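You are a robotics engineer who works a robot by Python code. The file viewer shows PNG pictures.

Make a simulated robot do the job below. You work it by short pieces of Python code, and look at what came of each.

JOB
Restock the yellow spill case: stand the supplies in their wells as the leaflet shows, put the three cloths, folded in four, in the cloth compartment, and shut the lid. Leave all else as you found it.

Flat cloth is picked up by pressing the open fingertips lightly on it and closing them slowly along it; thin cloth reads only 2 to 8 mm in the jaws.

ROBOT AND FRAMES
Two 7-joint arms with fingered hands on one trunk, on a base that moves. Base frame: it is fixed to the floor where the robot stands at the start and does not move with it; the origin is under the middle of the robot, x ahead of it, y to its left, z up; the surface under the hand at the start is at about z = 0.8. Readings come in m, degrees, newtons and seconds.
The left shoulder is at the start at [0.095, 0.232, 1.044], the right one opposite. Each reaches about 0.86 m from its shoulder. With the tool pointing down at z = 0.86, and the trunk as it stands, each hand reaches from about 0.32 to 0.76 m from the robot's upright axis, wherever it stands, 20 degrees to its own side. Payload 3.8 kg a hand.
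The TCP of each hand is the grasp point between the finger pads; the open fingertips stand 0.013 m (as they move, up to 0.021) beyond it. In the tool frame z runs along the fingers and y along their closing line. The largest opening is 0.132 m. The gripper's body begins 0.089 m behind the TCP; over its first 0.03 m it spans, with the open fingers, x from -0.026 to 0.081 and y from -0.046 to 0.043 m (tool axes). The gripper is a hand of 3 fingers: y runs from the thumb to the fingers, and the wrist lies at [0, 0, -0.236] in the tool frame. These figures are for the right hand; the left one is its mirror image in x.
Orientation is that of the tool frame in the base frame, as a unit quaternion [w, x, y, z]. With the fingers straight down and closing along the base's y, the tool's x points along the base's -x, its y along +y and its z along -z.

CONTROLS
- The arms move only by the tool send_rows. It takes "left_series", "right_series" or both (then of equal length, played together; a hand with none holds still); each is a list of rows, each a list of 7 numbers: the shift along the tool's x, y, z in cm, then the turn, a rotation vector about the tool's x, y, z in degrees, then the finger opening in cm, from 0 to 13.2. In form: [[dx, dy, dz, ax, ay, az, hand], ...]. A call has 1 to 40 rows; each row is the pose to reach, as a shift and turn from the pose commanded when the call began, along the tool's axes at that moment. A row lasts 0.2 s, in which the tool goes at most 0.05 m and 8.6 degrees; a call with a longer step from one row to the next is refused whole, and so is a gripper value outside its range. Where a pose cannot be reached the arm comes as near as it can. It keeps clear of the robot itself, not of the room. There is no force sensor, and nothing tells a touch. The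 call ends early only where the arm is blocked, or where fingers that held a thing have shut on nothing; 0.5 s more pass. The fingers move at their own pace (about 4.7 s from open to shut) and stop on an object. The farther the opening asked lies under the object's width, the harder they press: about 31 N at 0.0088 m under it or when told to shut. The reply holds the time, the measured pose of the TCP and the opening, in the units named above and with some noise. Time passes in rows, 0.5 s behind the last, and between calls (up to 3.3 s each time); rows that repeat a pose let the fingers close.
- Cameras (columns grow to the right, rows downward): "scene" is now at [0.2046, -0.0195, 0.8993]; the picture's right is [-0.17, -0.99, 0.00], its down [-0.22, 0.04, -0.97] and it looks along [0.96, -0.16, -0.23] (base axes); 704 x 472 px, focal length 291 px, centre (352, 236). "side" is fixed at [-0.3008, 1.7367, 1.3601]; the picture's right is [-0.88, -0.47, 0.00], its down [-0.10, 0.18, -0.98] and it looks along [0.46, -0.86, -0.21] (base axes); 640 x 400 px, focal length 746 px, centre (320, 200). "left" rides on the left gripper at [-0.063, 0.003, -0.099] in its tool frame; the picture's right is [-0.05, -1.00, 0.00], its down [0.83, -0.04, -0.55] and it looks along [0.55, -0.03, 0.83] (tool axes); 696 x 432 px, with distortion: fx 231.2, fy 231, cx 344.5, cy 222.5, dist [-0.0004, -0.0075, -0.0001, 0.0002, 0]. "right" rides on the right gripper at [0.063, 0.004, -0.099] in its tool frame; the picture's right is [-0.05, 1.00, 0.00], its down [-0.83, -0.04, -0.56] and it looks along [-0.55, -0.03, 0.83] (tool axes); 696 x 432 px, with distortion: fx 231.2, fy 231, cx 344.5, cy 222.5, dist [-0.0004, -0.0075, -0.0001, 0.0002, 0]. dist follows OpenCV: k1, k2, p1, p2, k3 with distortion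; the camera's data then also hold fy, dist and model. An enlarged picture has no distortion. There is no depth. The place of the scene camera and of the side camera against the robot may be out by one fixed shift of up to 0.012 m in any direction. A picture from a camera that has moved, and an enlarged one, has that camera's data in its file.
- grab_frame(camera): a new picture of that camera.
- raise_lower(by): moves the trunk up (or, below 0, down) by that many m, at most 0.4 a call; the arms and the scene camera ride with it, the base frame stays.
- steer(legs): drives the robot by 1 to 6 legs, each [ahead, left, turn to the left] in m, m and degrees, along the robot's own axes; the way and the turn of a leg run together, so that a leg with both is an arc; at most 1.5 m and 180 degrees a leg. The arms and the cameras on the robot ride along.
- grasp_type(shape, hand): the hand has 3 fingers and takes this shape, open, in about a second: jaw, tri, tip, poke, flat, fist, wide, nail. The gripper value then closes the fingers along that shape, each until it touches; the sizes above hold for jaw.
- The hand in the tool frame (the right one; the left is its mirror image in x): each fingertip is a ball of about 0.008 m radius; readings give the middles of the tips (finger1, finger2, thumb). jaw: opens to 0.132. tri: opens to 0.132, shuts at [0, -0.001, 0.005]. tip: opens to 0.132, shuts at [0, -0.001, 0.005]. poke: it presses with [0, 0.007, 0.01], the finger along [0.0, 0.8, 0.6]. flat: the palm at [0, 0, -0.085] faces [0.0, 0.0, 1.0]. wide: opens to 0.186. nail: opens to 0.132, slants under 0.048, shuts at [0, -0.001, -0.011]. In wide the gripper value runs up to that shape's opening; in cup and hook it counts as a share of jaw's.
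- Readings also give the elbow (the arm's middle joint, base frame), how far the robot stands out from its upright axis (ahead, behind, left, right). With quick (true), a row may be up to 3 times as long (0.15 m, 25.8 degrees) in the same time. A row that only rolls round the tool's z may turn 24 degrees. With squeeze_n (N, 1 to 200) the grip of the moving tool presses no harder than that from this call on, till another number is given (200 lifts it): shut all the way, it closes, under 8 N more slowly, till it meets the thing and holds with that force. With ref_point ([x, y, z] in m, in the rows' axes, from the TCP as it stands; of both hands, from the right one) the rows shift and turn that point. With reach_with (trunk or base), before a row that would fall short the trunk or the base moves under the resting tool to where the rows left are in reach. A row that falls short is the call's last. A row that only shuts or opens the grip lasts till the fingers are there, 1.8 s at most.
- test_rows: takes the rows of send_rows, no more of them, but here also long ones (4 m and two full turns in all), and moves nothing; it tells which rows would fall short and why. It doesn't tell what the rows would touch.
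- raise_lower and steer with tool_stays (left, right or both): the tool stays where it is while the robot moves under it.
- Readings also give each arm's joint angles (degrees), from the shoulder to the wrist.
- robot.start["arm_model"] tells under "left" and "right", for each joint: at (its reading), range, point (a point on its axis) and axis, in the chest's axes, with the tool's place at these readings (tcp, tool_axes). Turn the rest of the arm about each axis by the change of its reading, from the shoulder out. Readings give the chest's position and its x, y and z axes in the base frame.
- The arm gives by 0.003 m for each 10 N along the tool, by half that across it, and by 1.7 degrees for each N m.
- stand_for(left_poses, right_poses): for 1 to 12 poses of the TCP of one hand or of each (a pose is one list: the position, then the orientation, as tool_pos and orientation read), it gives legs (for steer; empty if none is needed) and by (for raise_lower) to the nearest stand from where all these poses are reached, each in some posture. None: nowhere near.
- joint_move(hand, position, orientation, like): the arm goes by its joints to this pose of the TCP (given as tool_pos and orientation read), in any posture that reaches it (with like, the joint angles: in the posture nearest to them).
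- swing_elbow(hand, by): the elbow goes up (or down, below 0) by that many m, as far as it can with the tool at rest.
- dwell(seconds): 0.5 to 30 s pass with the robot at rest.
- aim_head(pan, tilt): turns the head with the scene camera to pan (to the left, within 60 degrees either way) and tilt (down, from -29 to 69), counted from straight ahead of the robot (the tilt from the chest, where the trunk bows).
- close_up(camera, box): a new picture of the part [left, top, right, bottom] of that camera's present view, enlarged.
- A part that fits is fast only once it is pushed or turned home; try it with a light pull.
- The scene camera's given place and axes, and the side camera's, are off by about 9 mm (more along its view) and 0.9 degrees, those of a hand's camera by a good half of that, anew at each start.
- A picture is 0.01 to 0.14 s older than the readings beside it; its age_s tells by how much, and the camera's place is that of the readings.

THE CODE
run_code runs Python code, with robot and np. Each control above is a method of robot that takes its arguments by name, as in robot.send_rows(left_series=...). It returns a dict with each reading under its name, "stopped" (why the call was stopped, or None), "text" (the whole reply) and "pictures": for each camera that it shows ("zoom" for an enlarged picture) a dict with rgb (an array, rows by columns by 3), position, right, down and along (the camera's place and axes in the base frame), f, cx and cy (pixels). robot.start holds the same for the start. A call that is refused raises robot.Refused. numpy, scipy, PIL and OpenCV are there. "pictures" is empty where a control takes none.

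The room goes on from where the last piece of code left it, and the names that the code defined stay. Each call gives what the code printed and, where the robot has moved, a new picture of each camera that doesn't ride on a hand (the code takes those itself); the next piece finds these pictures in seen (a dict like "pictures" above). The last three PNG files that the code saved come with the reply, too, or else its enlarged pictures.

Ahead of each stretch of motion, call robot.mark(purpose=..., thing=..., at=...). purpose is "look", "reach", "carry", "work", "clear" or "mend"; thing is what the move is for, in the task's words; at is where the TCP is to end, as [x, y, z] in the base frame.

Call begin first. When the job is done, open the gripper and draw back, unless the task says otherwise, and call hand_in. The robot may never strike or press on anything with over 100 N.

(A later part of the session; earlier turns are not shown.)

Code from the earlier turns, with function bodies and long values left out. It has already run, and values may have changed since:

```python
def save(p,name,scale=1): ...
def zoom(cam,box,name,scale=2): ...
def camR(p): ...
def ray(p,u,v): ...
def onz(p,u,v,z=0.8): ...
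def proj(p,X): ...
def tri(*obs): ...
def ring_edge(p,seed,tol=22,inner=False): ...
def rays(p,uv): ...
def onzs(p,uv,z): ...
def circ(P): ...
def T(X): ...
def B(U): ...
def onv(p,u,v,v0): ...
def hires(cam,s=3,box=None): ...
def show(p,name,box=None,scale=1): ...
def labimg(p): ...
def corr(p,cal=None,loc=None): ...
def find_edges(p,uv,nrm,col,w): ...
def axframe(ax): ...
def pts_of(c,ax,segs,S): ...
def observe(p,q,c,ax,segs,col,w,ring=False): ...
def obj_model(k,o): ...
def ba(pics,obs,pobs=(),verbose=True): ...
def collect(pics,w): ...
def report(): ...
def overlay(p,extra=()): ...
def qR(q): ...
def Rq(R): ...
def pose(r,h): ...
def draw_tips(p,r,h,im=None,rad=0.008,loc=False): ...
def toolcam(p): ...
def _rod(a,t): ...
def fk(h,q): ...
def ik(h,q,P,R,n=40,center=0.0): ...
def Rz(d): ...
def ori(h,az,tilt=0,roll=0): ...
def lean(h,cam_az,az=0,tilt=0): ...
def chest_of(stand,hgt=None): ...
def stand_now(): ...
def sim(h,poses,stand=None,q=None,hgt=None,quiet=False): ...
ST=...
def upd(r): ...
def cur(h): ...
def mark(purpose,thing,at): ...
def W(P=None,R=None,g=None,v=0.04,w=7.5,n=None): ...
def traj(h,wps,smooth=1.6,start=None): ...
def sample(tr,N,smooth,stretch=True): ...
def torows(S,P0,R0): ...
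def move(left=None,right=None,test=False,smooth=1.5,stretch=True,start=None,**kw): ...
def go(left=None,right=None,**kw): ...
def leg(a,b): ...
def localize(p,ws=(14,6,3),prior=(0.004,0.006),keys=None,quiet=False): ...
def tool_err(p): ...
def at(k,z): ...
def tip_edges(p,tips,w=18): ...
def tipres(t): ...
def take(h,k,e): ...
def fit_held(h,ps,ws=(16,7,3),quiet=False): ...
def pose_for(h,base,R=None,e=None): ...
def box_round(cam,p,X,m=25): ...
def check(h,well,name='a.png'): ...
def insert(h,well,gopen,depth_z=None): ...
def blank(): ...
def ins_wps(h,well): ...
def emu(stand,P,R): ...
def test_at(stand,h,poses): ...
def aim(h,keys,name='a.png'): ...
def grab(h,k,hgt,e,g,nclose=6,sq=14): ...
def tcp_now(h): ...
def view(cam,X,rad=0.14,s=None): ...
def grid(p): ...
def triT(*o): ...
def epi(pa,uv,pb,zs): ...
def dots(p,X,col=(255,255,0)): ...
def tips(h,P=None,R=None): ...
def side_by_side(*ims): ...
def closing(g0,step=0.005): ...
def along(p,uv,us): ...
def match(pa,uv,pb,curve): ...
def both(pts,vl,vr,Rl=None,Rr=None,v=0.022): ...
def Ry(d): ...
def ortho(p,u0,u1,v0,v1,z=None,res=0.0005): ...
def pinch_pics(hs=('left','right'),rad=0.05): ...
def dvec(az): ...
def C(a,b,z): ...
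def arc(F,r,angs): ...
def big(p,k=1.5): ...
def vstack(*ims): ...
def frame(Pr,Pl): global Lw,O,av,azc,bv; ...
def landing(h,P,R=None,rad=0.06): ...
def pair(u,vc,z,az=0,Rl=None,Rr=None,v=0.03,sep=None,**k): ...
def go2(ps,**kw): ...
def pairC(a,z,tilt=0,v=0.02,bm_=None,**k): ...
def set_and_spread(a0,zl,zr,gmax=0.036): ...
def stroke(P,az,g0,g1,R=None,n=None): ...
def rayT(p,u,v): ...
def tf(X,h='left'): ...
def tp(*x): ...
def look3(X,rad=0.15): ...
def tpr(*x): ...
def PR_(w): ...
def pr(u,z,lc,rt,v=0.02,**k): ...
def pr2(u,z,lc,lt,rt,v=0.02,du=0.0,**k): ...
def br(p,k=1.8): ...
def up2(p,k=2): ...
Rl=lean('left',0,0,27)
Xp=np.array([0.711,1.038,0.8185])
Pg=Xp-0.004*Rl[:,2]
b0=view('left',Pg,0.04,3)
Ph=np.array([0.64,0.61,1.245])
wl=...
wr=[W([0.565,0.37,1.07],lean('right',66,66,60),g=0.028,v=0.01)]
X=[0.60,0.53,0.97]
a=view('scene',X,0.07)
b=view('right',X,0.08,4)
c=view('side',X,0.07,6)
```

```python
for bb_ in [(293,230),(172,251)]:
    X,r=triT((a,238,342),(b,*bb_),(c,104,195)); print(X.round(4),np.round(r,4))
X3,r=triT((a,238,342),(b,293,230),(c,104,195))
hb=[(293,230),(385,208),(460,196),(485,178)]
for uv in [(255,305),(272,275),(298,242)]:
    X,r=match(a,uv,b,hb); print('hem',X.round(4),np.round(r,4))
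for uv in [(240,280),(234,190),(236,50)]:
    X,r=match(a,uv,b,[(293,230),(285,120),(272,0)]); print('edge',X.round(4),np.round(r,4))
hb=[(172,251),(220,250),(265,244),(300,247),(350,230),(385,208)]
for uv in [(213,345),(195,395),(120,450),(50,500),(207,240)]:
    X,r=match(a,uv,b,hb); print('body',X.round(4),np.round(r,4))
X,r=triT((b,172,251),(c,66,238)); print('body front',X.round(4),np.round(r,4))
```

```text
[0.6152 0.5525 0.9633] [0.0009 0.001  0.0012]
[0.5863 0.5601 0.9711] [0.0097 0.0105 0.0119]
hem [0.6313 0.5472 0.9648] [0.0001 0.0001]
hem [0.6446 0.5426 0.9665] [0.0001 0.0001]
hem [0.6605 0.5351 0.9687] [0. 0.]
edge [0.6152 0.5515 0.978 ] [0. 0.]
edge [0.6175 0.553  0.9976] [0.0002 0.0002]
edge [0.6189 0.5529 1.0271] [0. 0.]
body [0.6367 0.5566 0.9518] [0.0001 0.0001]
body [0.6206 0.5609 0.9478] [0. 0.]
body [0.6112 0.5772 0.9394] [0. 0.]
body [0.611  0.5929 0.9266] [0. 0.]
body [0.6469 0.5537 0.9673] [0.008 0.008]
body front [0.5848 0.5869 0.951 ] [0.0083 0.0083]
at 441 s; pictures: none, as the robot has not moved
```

```python
Ph=np.array([0.66,0.615,1.262]); rot=45
c3e=Ph+Rz(rot)@(X3-cur('left')[0]); print(c3e)
Rr=lean('right',50,50,76); Ppre=c3e+[0,0,0.014]-0.06*Rr[:,2]
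mark('reach','grey cloth corner',c3e)
wl=[W(Ph,lean('left',52+rot,275+rot,26),n=13)]
wr=[W([0.60,0.44,1.04],lean('right',55,55,66),g=0.026,n=6),W(Ppre,Rr,g=0.026,n=7)]
go(left=wl,right=wr)
a=view('scene',c3e,0.06); b=view('right',c3e,0.06,4)
show(side_by_side(grid(br(a)),grid(br(b))),'a.png')
```

```text
[0.6829 0.5578 0.9812]
left 15 rows, at [0.66   0.615  1.2616] off mm [ 0.  -0.  -0.4] deg 0.1 open 0.0 [141.6, 58.1, -101.9, 89.0, -53.2, 68.9, 62.0]
right 15 rows, at [0.6458 0.5133 1.0098] off mm [0.4 0.1 0.1] deg 0.2 open 0.0262 [93.9, 67.5, -109.7, 127.2, 139.9, 33.8, 39.5]
at 445 s; pictures: scene, side, a.png
```

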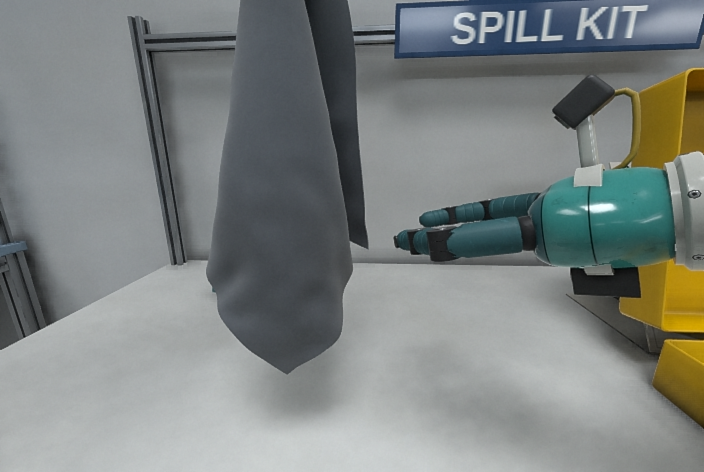

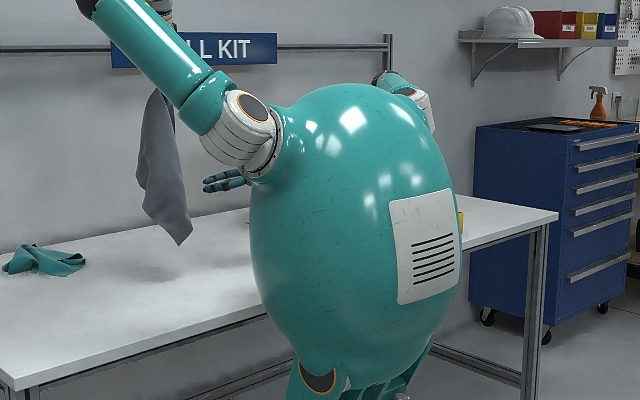

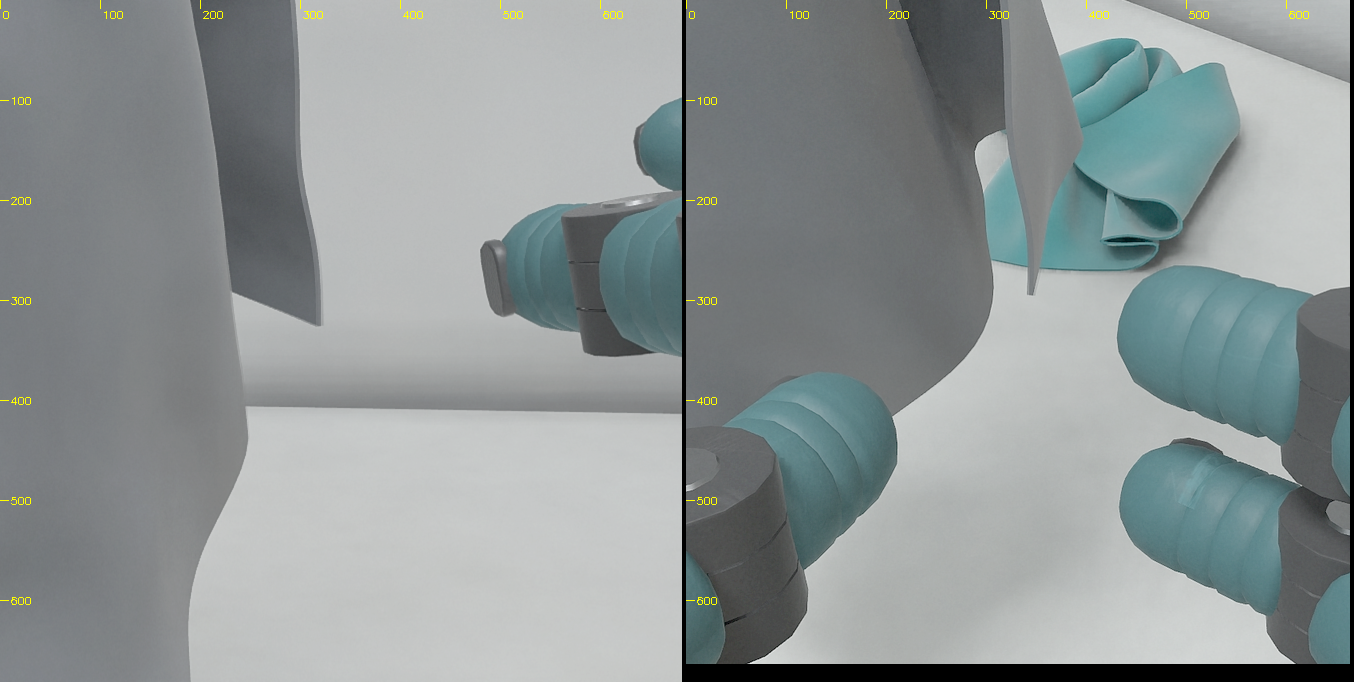

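```python
a=view('scene',c3e,0.05); b=view('right',c3e,0.05,4)
show(side_by_side(grid(br(a)),grid(br(b))),'a.png')
```

```text
at 446 s; pictures: a.png
```

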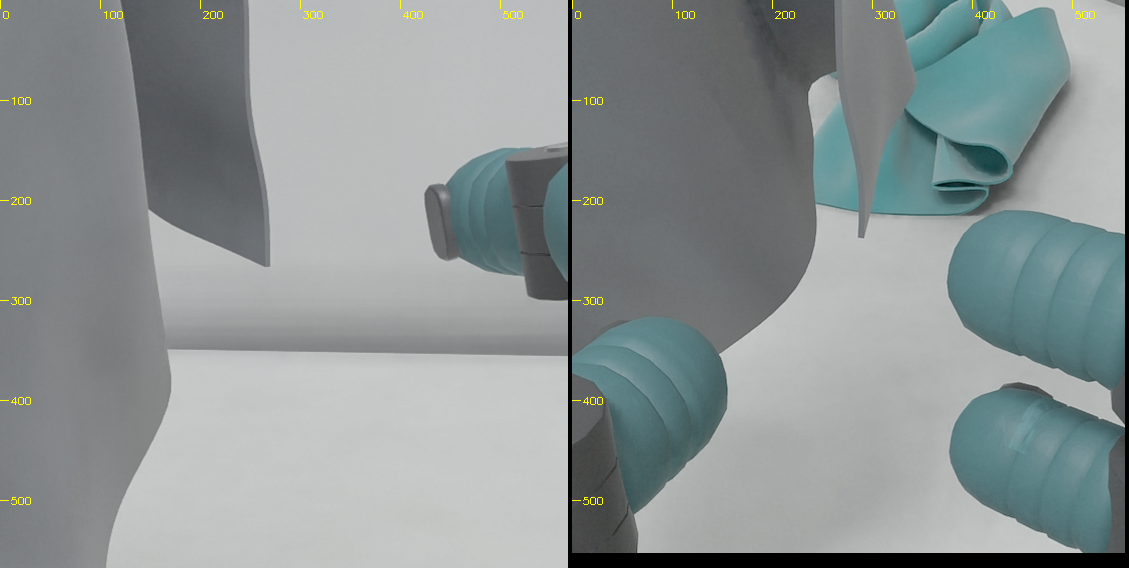

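```python
X3,r=triT((a,267,266),(b,289,237)); print(X3.round(4),np.round(r,4),tf(X3,'right').round(4))
for uv in [(284,160),(268,70)]:
    X,r=match(b,uv,a,[(267,266),(263,190),(249,110),(246,0)]); print('edge',np.round(r,4),tf(X,'right').round(4))
for uv in [(210,241),(150,210)]:
    X,r=match(a,uv,b,[(289,237),(310,150),(342,85)]); print('hem',np.round(r,4),tf(X,'right').round(4))
```

```text
[0.6895 0.5614 0.9833] [0.001 0.001] [-0.0098  0.0027  0.0694]
edge [0.0002 0.0002] [0.0064 0.0023 0.0662]
edge [0. 0.] [0.0221 0.0004 0.0633]
hem [0.0001 0.0001] [-0.0058  0.005   0.0839]
hem [0. 0.] [0.0003 0.0099 0.103 ]
at 446 s; pictures: none, as the robot has not moved
```

```python
Pr,Rr0=cur('right'); b1=b
mark('reach','grey cloth corner',tpr(0.009,0.006,0.077))
go(right=[W(tpr(0.008,0.006,0.045),Rr0,v=0.014),W(tpr(0.009,0.0065,0.077),Rr0,v=0.008)],smooth=0.7)
b=view('right',cur('right')[0],0.045,4); a=view('scene',cur('right')[0],0.045)
show(side_by_side(grid(br(b)),grid(br(a))),'a.png')
```

```text
right 8 rows, at [0.7008 0.568  0.9995] off mm [ 0.7 -0.2 -0.2] deg 0.1 open 0.0262 [95.3, 54.8, -107.7, 113.2, 143.8, 32.0, 42.0]
at 449 s; pictures: scene, side, a.png
```

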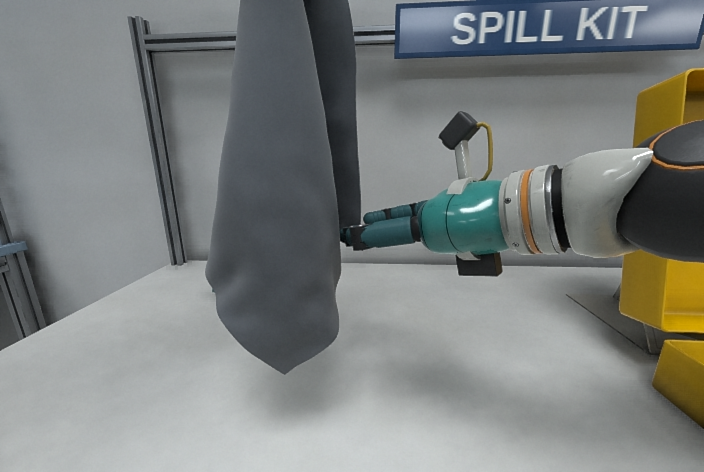

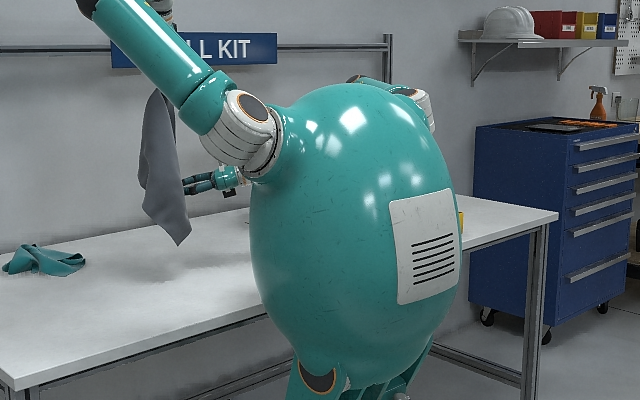

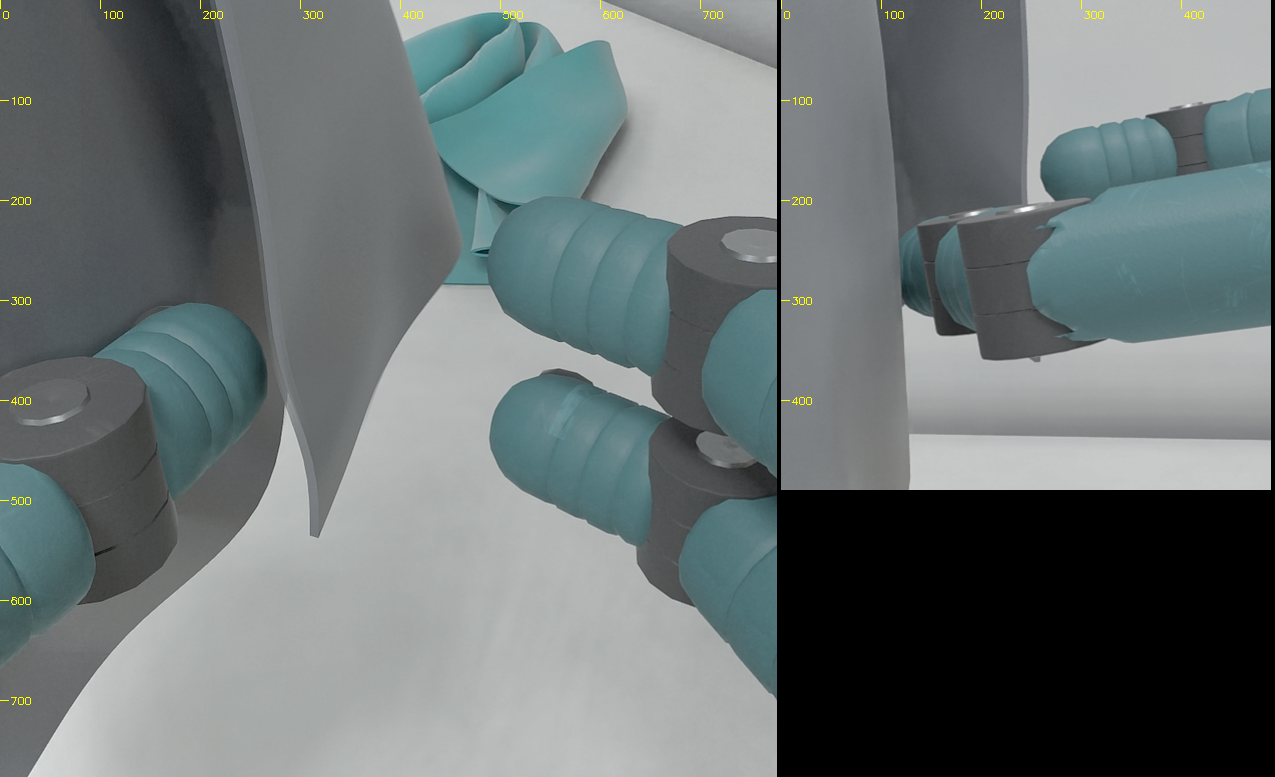

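```python
for o in [((b1,289,237),(b,314,537)),((b,314,537),(a,255,361))]:
    X,r=triT(*o); print(np.round(r,4),tf(X,'right').round(4))
l=corr(hires('left',2.2,[170,40,520,400])); r_=corr(hires('right',1.5,[150,0,520,250])); c=view('side',cur('left')[0]-[0,0,0.04],0.09,6)
show(side_by_side(grid(br(l)),grid(br(c))),'a.png')
```

```text
[0.0028 0.0028] [-0.017  -0.0073 -0.0071]
[0.0012 0.0012] [-0.019  -0.0099 -0.0052]
at 449 s; pictures: a.png
```

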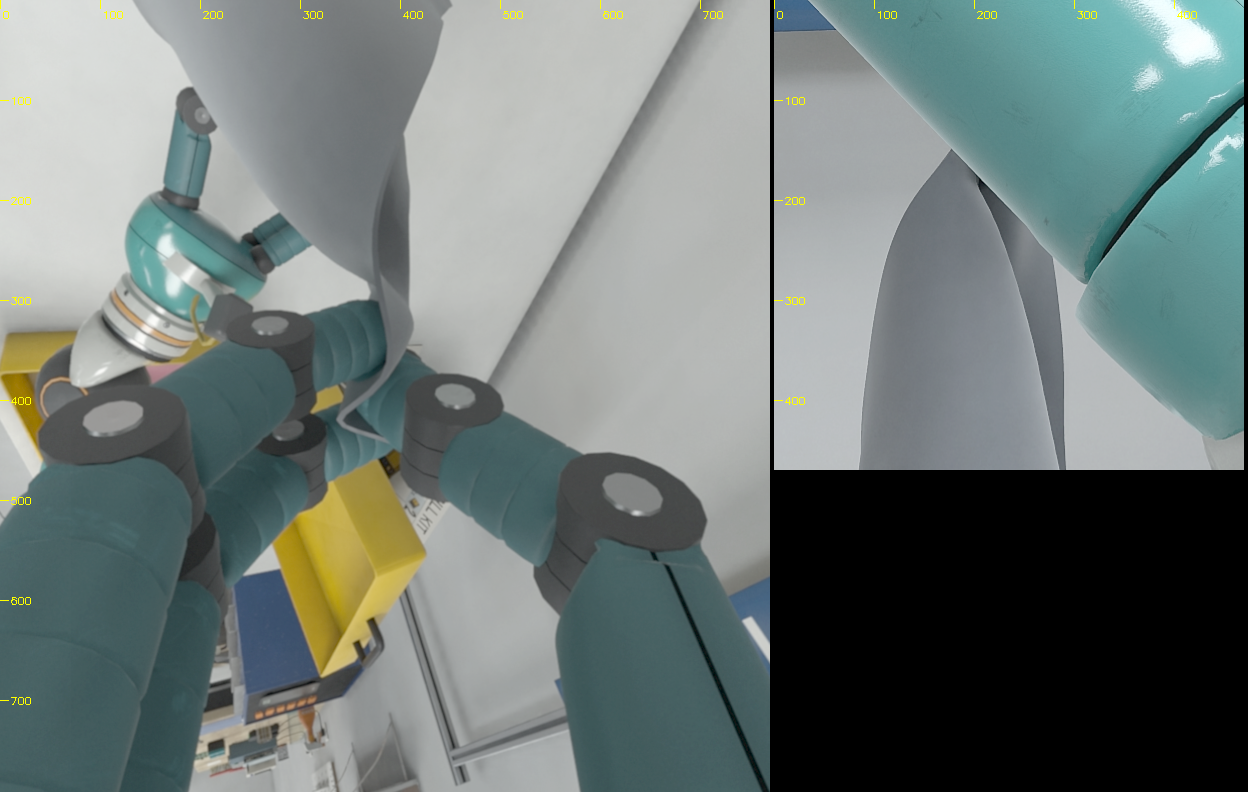

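```python
Pr,Rr0=cur('right')
go(right=[W(tpr(-0.001,-0.003,0.005),Rr0,n=2),W(g=0.012,n=1),W(g=0.0,n=3)],squeeze_n=25,smooth=0.4); print(ST['right_fingertips'])
b=view('right',cur('right')[0],0.04,3); show(br(b),'a.png')
print(np.linalg.norm(cur('left')[0]-cur('right')[0]))
wl=[W([0.65,0.645,1.245],lean('left',92,300,35),n=7),W([0.61,0.66,1.205],lean('left',86,280,47),n=7),W([0.545,0.664,1.135],lean('left',80,270,55),n=8)]
wr=[W([0.665,0.51,1.05],lean('right',62,60,56),n=7),W([0.61,0.435,1.12],lean('right',78,72,32),n=7),W([0.545,0.402,1.135],lean('right',90,80,12),n=8)]
sim('right',[PR_(w) for w in wr]); move(left=wl,right=wr,test=True)
```

```text
right 7 rows, at [0.7013 0.573  0.9975] off mm [-0.1 -0.5  0.2] deg 0.2 open 0.0 [95.2, 53.8, -107.7, 112.7, 144.3, 32.5, 41.7]
[[0.0115, 0.0032, 0.0057], [-0.0122, 0.0035, 0.0049], [-0.0011, -0.0036, 0.0045]]
0.270470885679032
[0.665 0.51  1.05 ] err 0.000/0.000 [ 122.   66. -124.  117.  131.    1.   64.] elbow [0.42 0.14 1.35]
[0.61  0.435 1.12 ] err 0.000/0.000 [109.  78. -84. 112. 121. -58.  66.] elbow [0.38 0.08 1.32]
[0.545 0.402 1.135] err 0.000/0.000 [112.  76. -75. 116. 120. -83.  66.] elbow [0.39 0.09 1.33]
24 rows: every row is in reach
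at 452 s; pictures: scene, side, a.png
```

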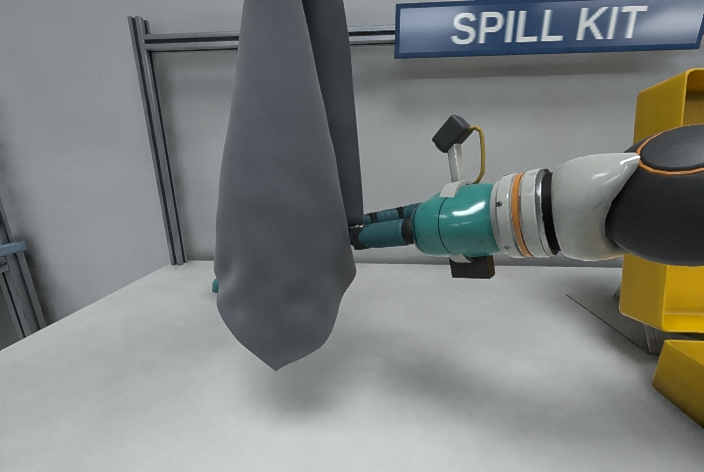

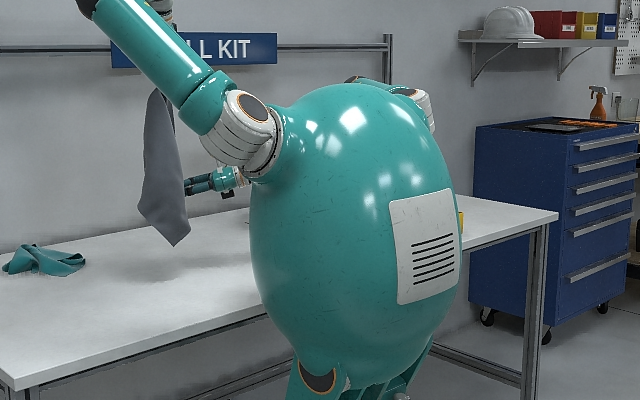

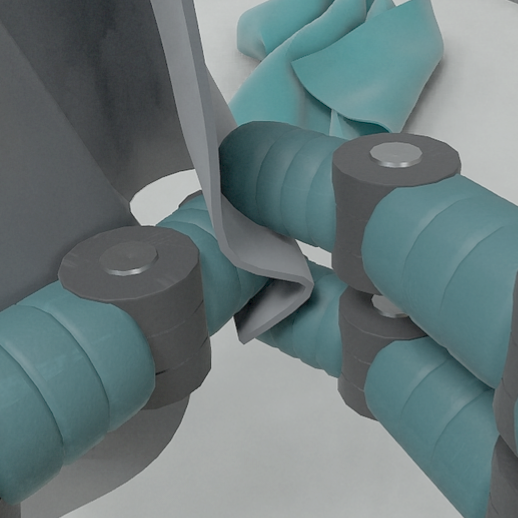

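```python
mark('work','grey cloth',[0.545,0.402,1.135])
go(left=wl,right=wr)
show(br(dict(rgb=pinch_pics())),'a.png')
c=view('side',[0.545,0.56,1.0],0.2); show(grid(br(c)),'b.png')
```

```text
left 24 rows, at [0.5446 0.663  1.1349] off mm [-0.4 -1.  -0.1] deg 0.4 open 0.0 [106.6, 89.4, -91.4, 119.5, -24.7, 45.7, 15.7]
right 24 rows, at [0.5442 0.4021 1.1348] off mm [-0.8  0.1 -0.2] deg 0.2 open 0.0 [146.4, 72.8, -120.4, 115.5, 133.9, -65.3, 51.9]
at 459 s; pictures: scene, side, a.png, b.png
```

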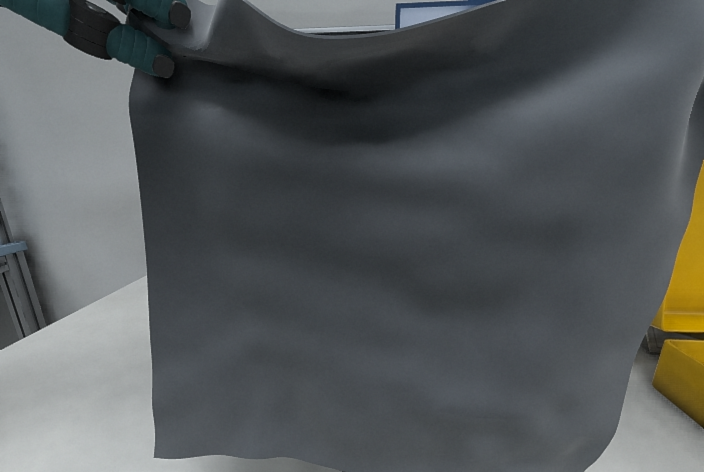

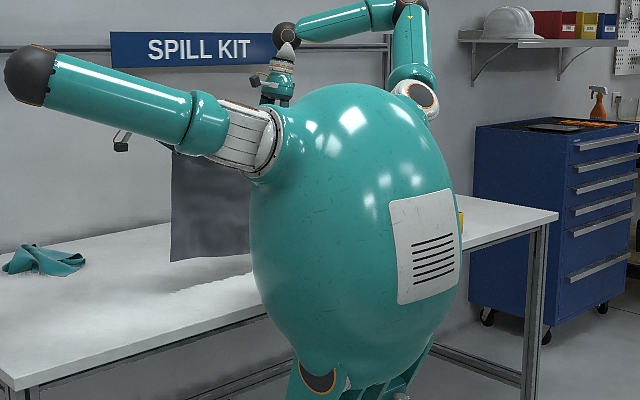

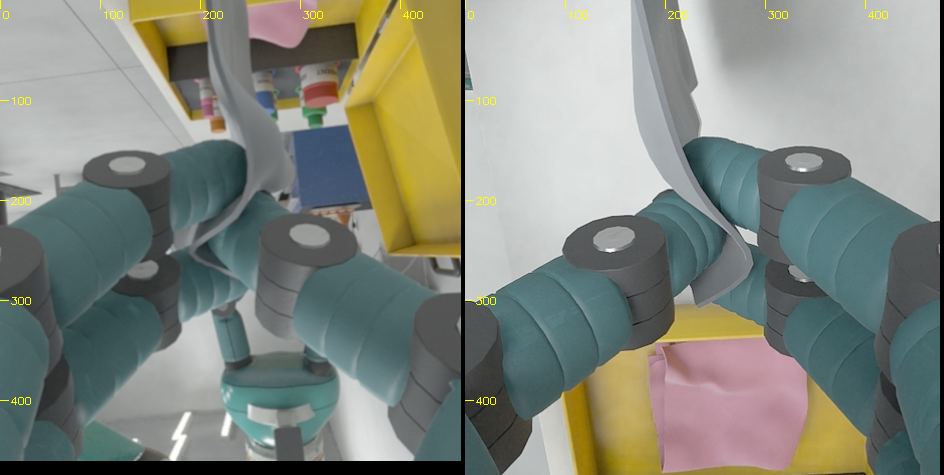

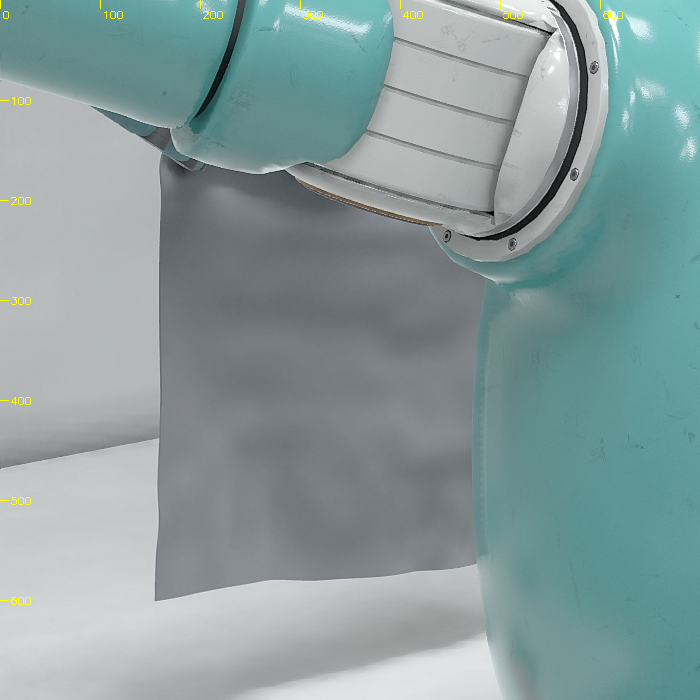

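```python
SEP=0.265; vc=0.533
def pr3(u,z,lc,rt,v=0.02,dz=0.004,**k):
    return (W([u,vc+SEP/2,z-dz],lean('left',lc,270,55),v=v,**k),W([u,vc-SEP/2,z+dz],lean('right',90,0,rt),v=v,**k))
mark('work','grey cloth',[0.745,0.40,0.918])
ps=[pr3(0.53,1.108,80,3,v=0.015),pr3(0.542,1.085,80,0,v=0.012),pr3(0.607,1.045,78,0),pr3(0.748,0.914,70,0,v=0.022)]
go2(ps)
upd(robot.aim_head(pan=0,tilt=30))
a=corr(hires('scene',2.5,[100,120,600,440])); show(grid(br(a,1.4)),'a.png')
show(ortho(br(a,1.4),0.48,0.80,0.34,0.74),'b.png')
```

```text
left 19 rows, at [0.7476 0.667  0.9097] off mm [-0.4  1.5 -0.3] deg 0.5 open 0.0 [79.3, 48.1, -85.3, 55.6, -23.9, 59.9, -24.5]
right 19 rows, at [0.7489 0.3999 0.919 ] off mm [ 0.9 -0.6  1. ] deg 0.4 open 0.0 [108.9, 37.0, -117.8, 62.3, 125.7, -64.1, 34.6]
at 464 s; pictures: scene, side, a.png, b.png
```

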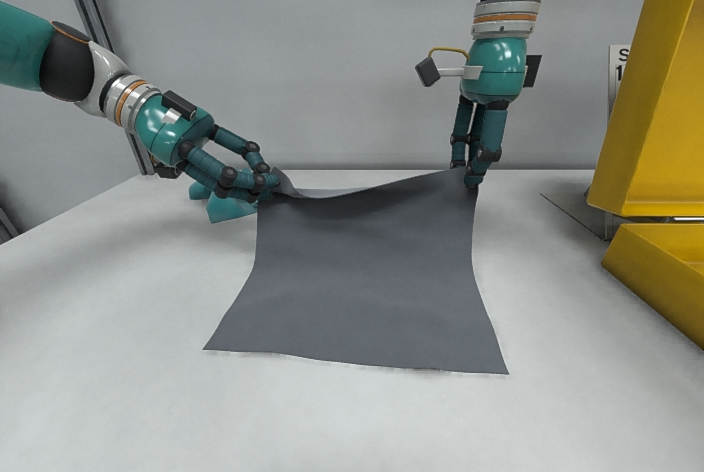

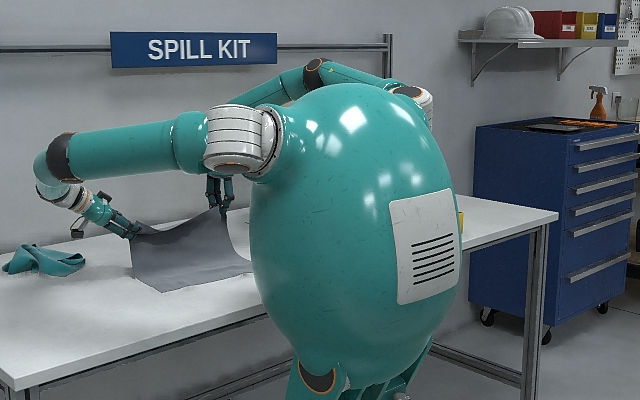

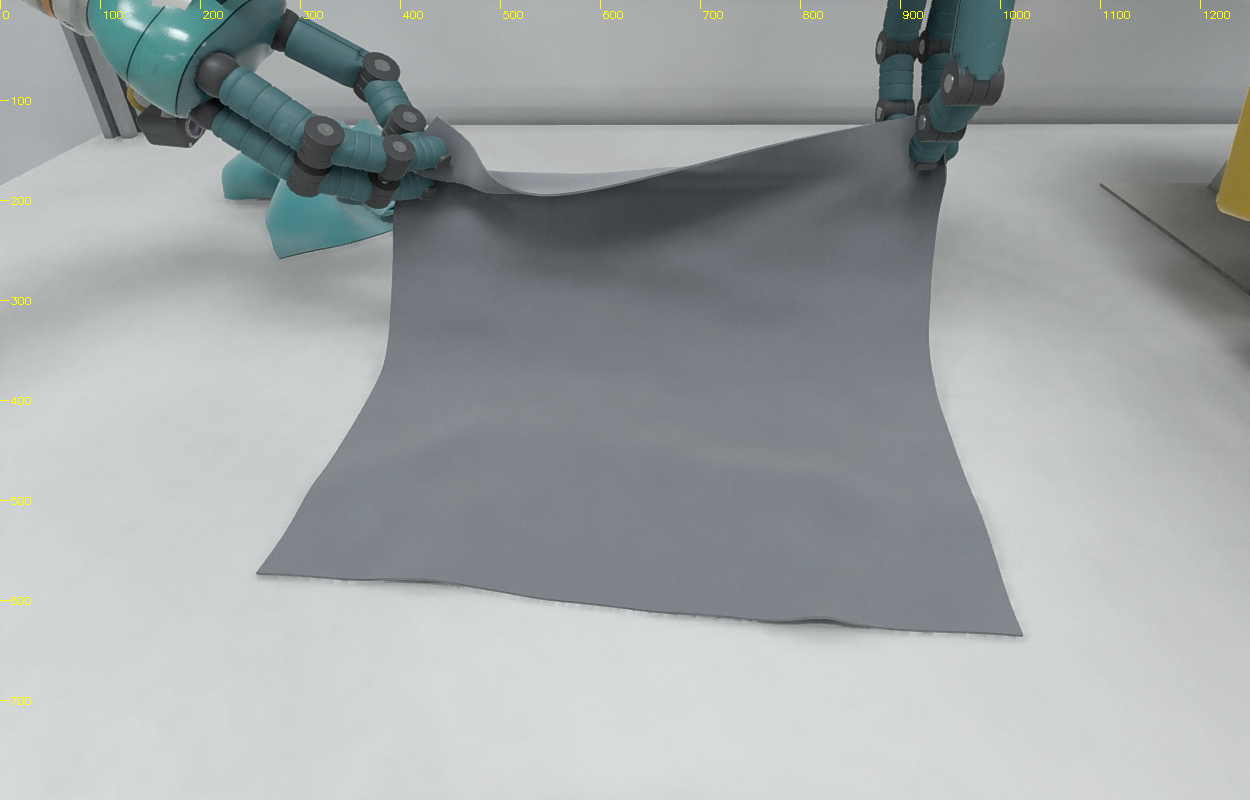

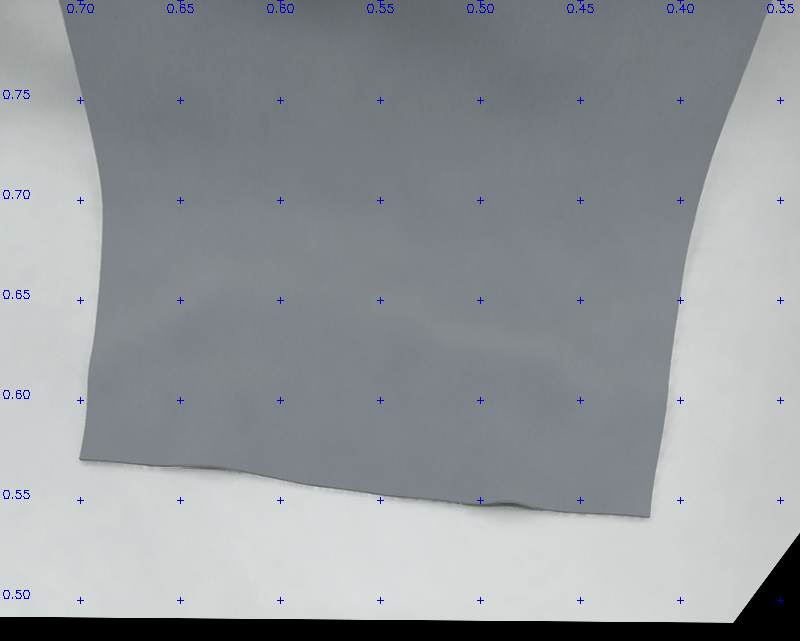

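```python
mark('work','grey cloth',[0.5755,0.424,0.836])
L=[(0.72,0.675,0.922,48,54),(0.664,0.681,0.907,22,52),(0.626,0.685,0.871,4,50),(0.612,0.687,0.837,-6,48)]
R=[(0.692,0.411,0.931,8),(0.631,0.417,0.915,20),(0.590,0.421,0.876,33),(0.5755,0.423,0.837,44)]
wl=[W(list(x[:3]),lean('left',x[3],264,x[4]),n=4) for x in L]; wr=[W(list(x[:3]),lean('right',84,-6,x[3]),n=4) for x in R]
go(left=wl,right=wr)
a=corr(hires('scene',2.5,[120,160,600,440])); show(grid(br(a,1.4)),'a.png')
l=view('left',cur('left')[0],0.06,2.5); r=view('right',cur('right')[0],0.06,2.5)
show(side_by_side(grid(br(l,1.4)),grid(br(r,1.4))),'b.png')
```

```text
left 18 rows, at [0.6121 0.6877 0.8382] off mm [0.1 0.7 1.2] deg 0.3 open 0.0 [65.7, 62.3, -79.0, 88.9, -45.1, 47.8, -85.9]
right 18 rows, at [0.5757 0.4225 0.8371] off mm [ 0.2 -0.5  0.1] deg 0.4 open 0.0 [98.4, 38.1, -123.0, 130.9, 24.2, -82.8, 142.3]
at 469 s; pictures: scene, side, a.png, b.png
```

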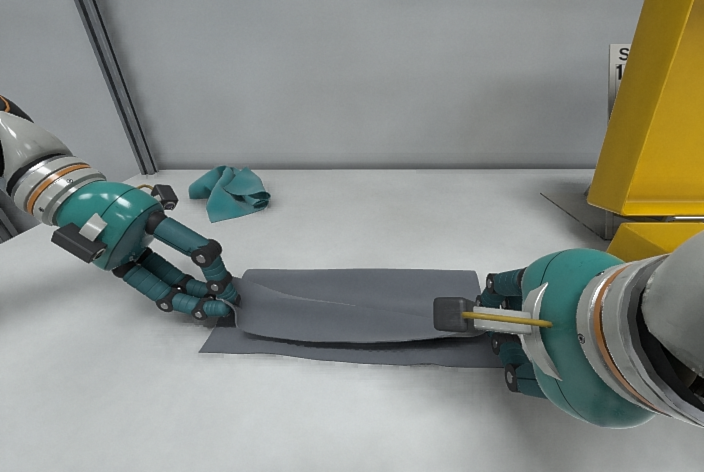

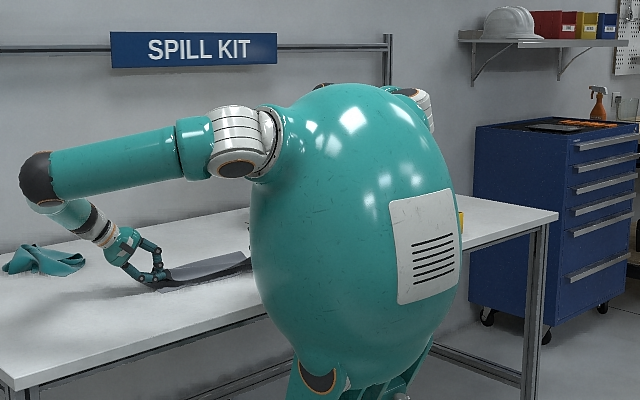

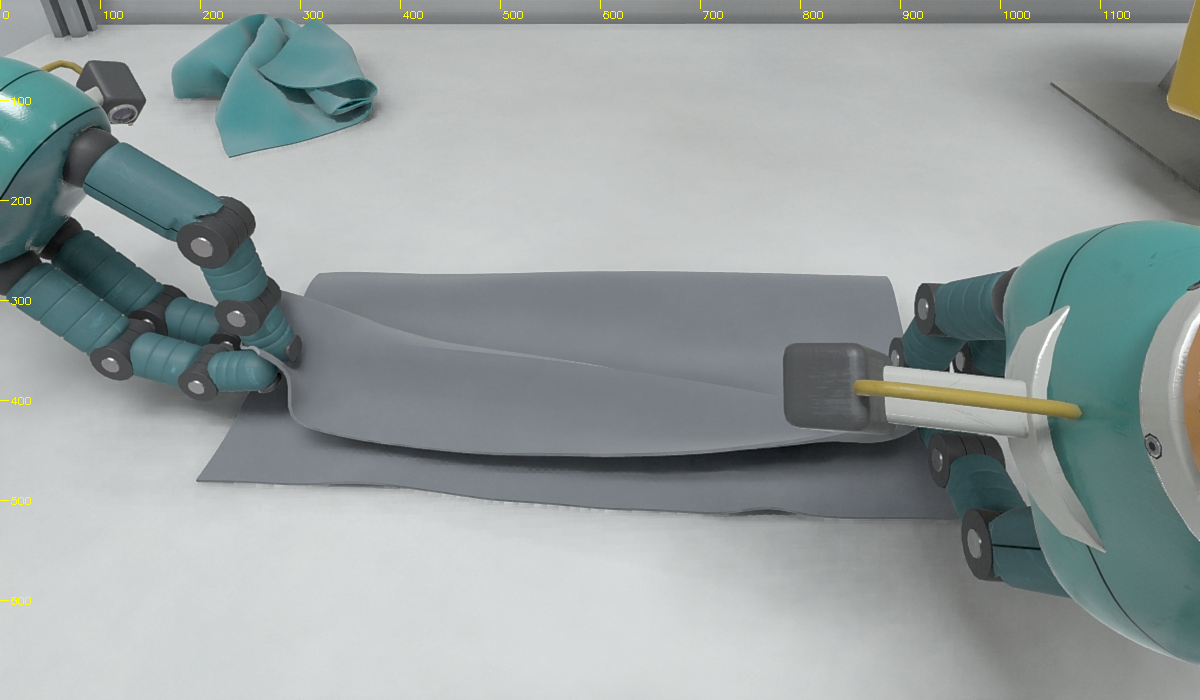

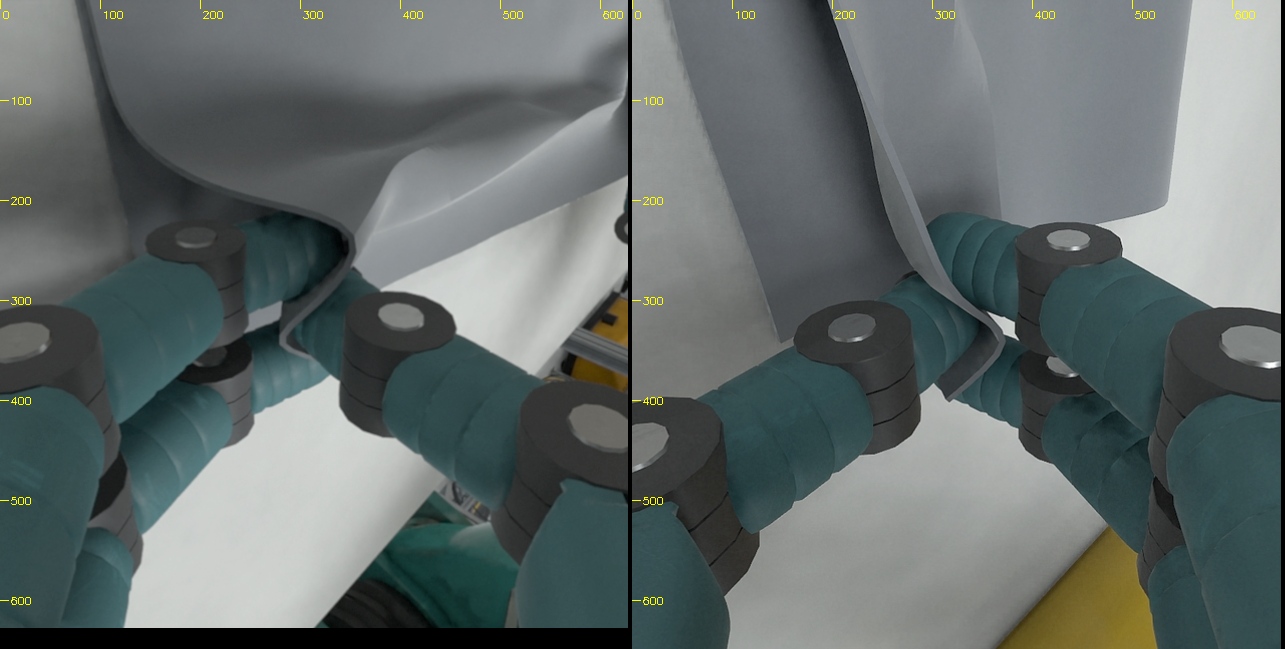

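```python
for nm,uv,z in [('foldL',(318,273),0.808),('foldM',(600,271),0.808),('foldR',(887,277),0.808),('hemL',(197,481),0.806),('hemM',(600,506),0.806),('hemR',(955,519),0.806)]:
    print(nm,T(onz(a,*uv,z)).round(4))
for nm,uv,z in [('hemR',(148,341),0.806),('foldR',(535,204),0.809)]: print('hand',nm,T(onz(r,*uv,z)).round(4))
```

```text
foldL [0.6961 0.6949 0.808 ]
foldM [0.6959 0.5436 0.808 ]
foldR [0.6887 0.3921 0.808 ]
hemL [0.5674 0.7028 0.806 ]
hemM [0.555  0.5477 0.806 ]
hemR [0.5484 0.4187 0.806 ]
hand hemR [0.5546 0.4177 0.806 ]
hand foldR [0.7082 0.3857 0.809 ]
at 469 s; pictures: none, as the robot has not moved
```

```python
c=view('side',[0.64,0.69,0.825],0.09,6); l=corr(hires('left',2.5,[200,40,696,330]))
show(up2(c),'a.png'); show(grid(br(l,1.4)),'b.png')
```

```text
at 469 s; pictures: a.png, b.png
```

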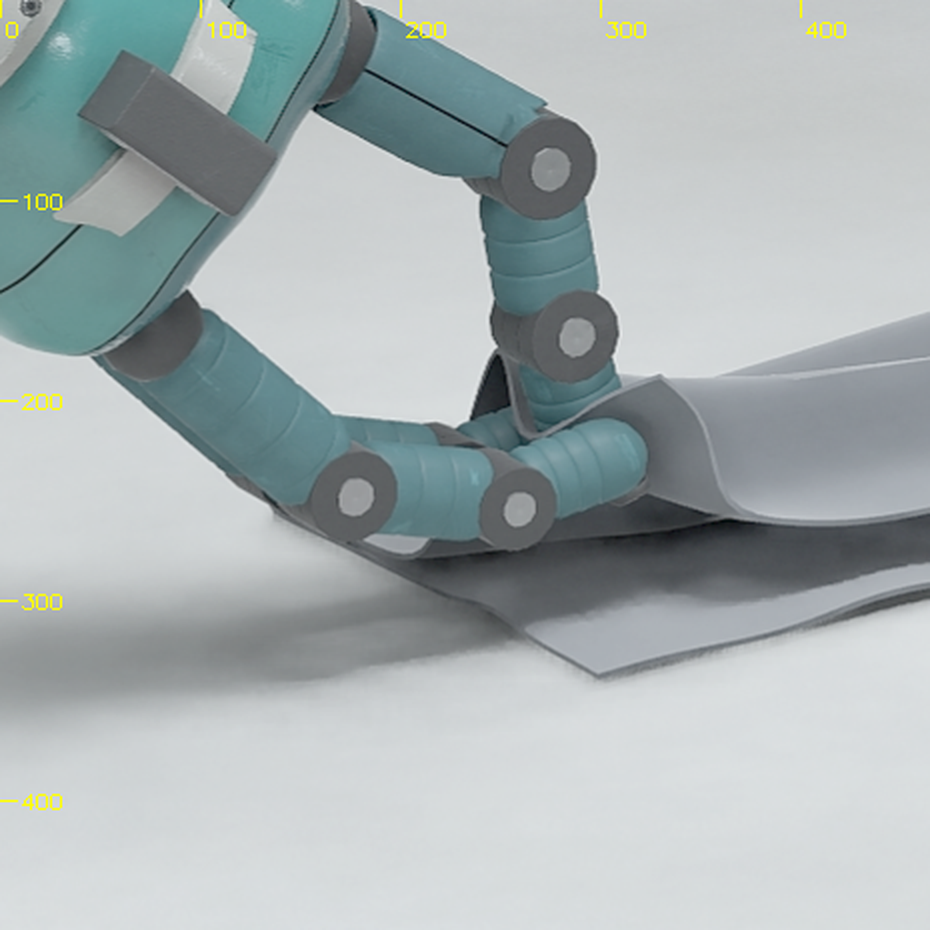

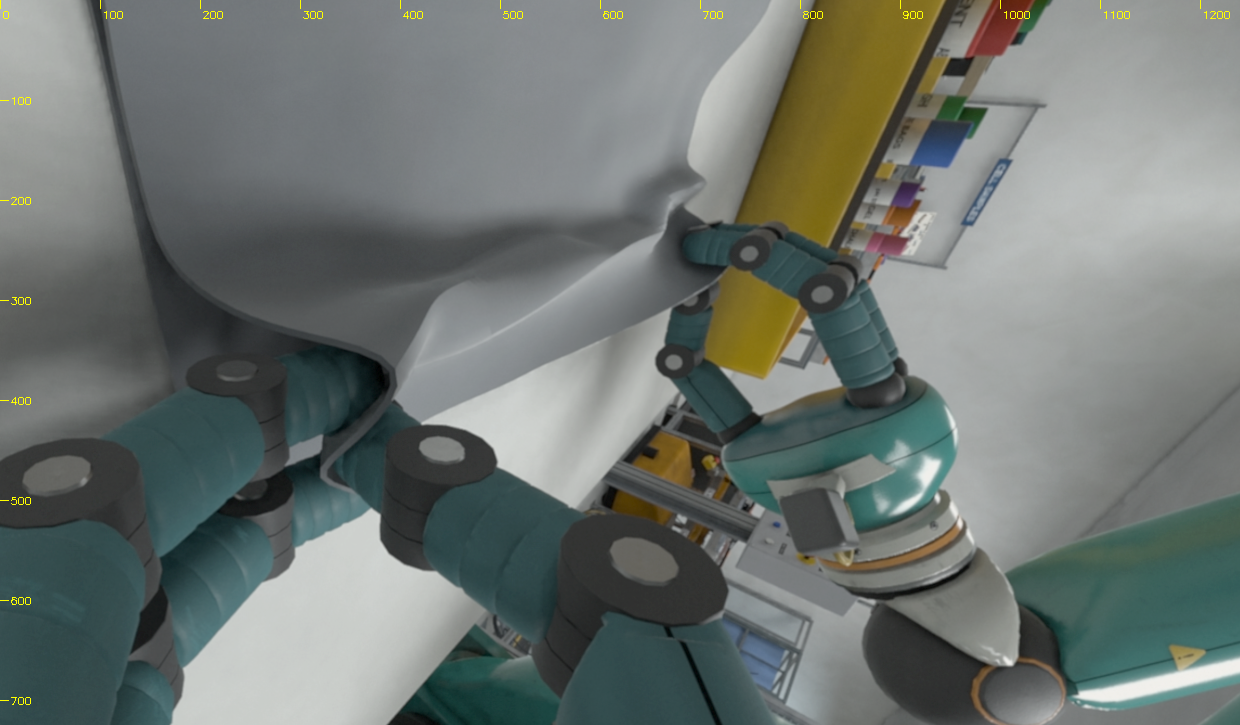

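```python
mark('mend','grey cloth',[0.583,0.426,0.837])
L=[(0.65,0.684,0.882,2,264,50),(0.71,0.678,0.905,15,272,52),(0.775,0.670,0.888,25,285,52)]
R=[(0.615,0.42,0.888,30),(0.685,0.412,0.92,14),(0.768,0.403,0.905,4)]
wl=[W(list(x[:3]),lean('left',*x[3:]),n=4) for x in L]; wr=[W(list(x[:3]),lean('right',84,-6,x[3]),n=4) for x in R]
go(left=wl,right=wr)
a=corr(hires('scene',2.5,[100,120,600,440])); c=view('side',[0.68,0.69,0.84],0.12,6)
show(side_by_side(ortho(br(a,1.4),0.50,0.82,0.36,0.74),grid(br(c))),'a.png')
```

```text
left 14 rows, at [0.7747 0.6705 0.887 ] off mm [-0.3  0.5 -1. ] deg 0.2 open 0.0 [74.1, 49.8, -78.0, 62.9, -37.6, 45.2, -67.5]
right 14 rows, at [0.768  0.4026 0.9037] off mm [ 0.  -0.4 -1.3] deg 0.4 open 0.0 [102.7, 37.1, -107.6, 60.2, 113.0, -65.3, 44.5]
at 472 s; pictures: scene, side, a.png
```

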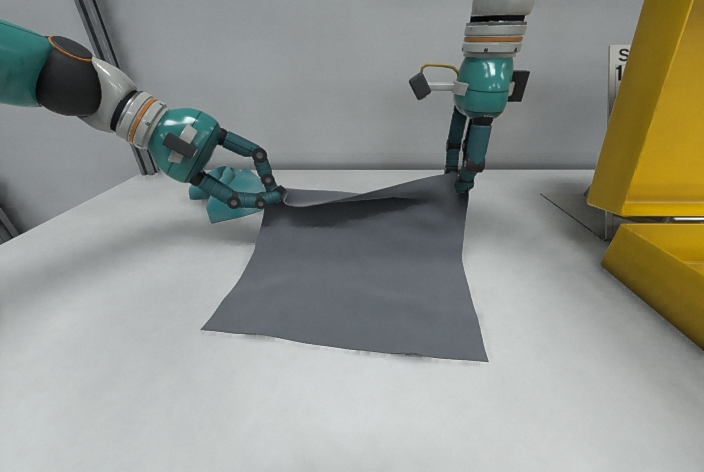

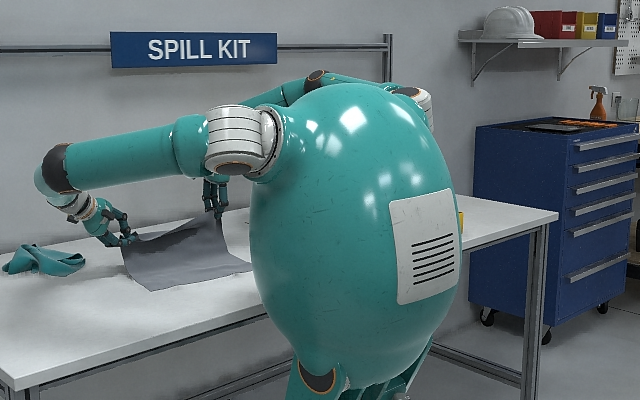

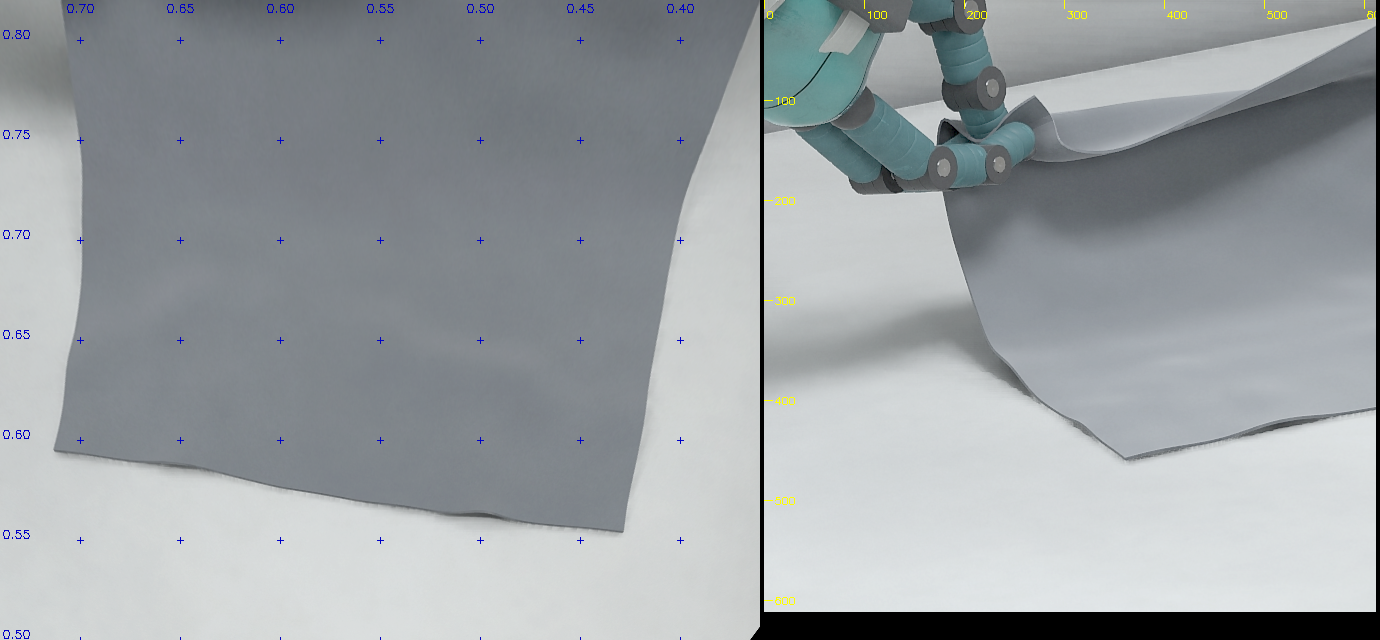

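```python
mark('work','grey cloth',[0.588,0.437,0.837])
L=[(0.745,0.680,0.896,45,272,52),(0.705,0.686,0.886,45,264,50),(0.672,0.691,0.863,36,262,49),(0.645,0.696,0.839,26,262,48)]
R=[(0.712,0.418,0.921,10),(0.662,0.425,0.902,22),(0.62,0.431,0.87,34),(0.588,0.436,0.837,44)]
wl=[W(list(x[:3]),lean('left',*x[3:]),n=4) for x in L]; wr=[W(list(x[:3]),lean('right',82,-8,x[3]),n=4) for x in R]
go(left=wl,right=wr)
a=corr(hires('scene',2.5,[120,160,600,440])); show(grid(br(a,1.4)),'a.png')
c=view('side',[0.66,0.69,0.825],0.09,6); show(up2(c),'b.png')
```

```text
left 18 rows, at [0.6454 0.6959 0.8397] off mm [ 0.4 -0.1  0.7] deg 0.3 open 0.0 [71.2, 58.1, -84.7, 77.7, -37.2, 53.1, -60.0]
right 18 rows, at [0.5878 0.4351 0.8384] off mm [-0.2 -0.9  1.4] deg 0.1 open 0.0 [98.9, 35.7, -120.8, 127.2, 28.7, -82.3, 142.2]
at 476 s; pictures: scene, side, a.png, b.png
```

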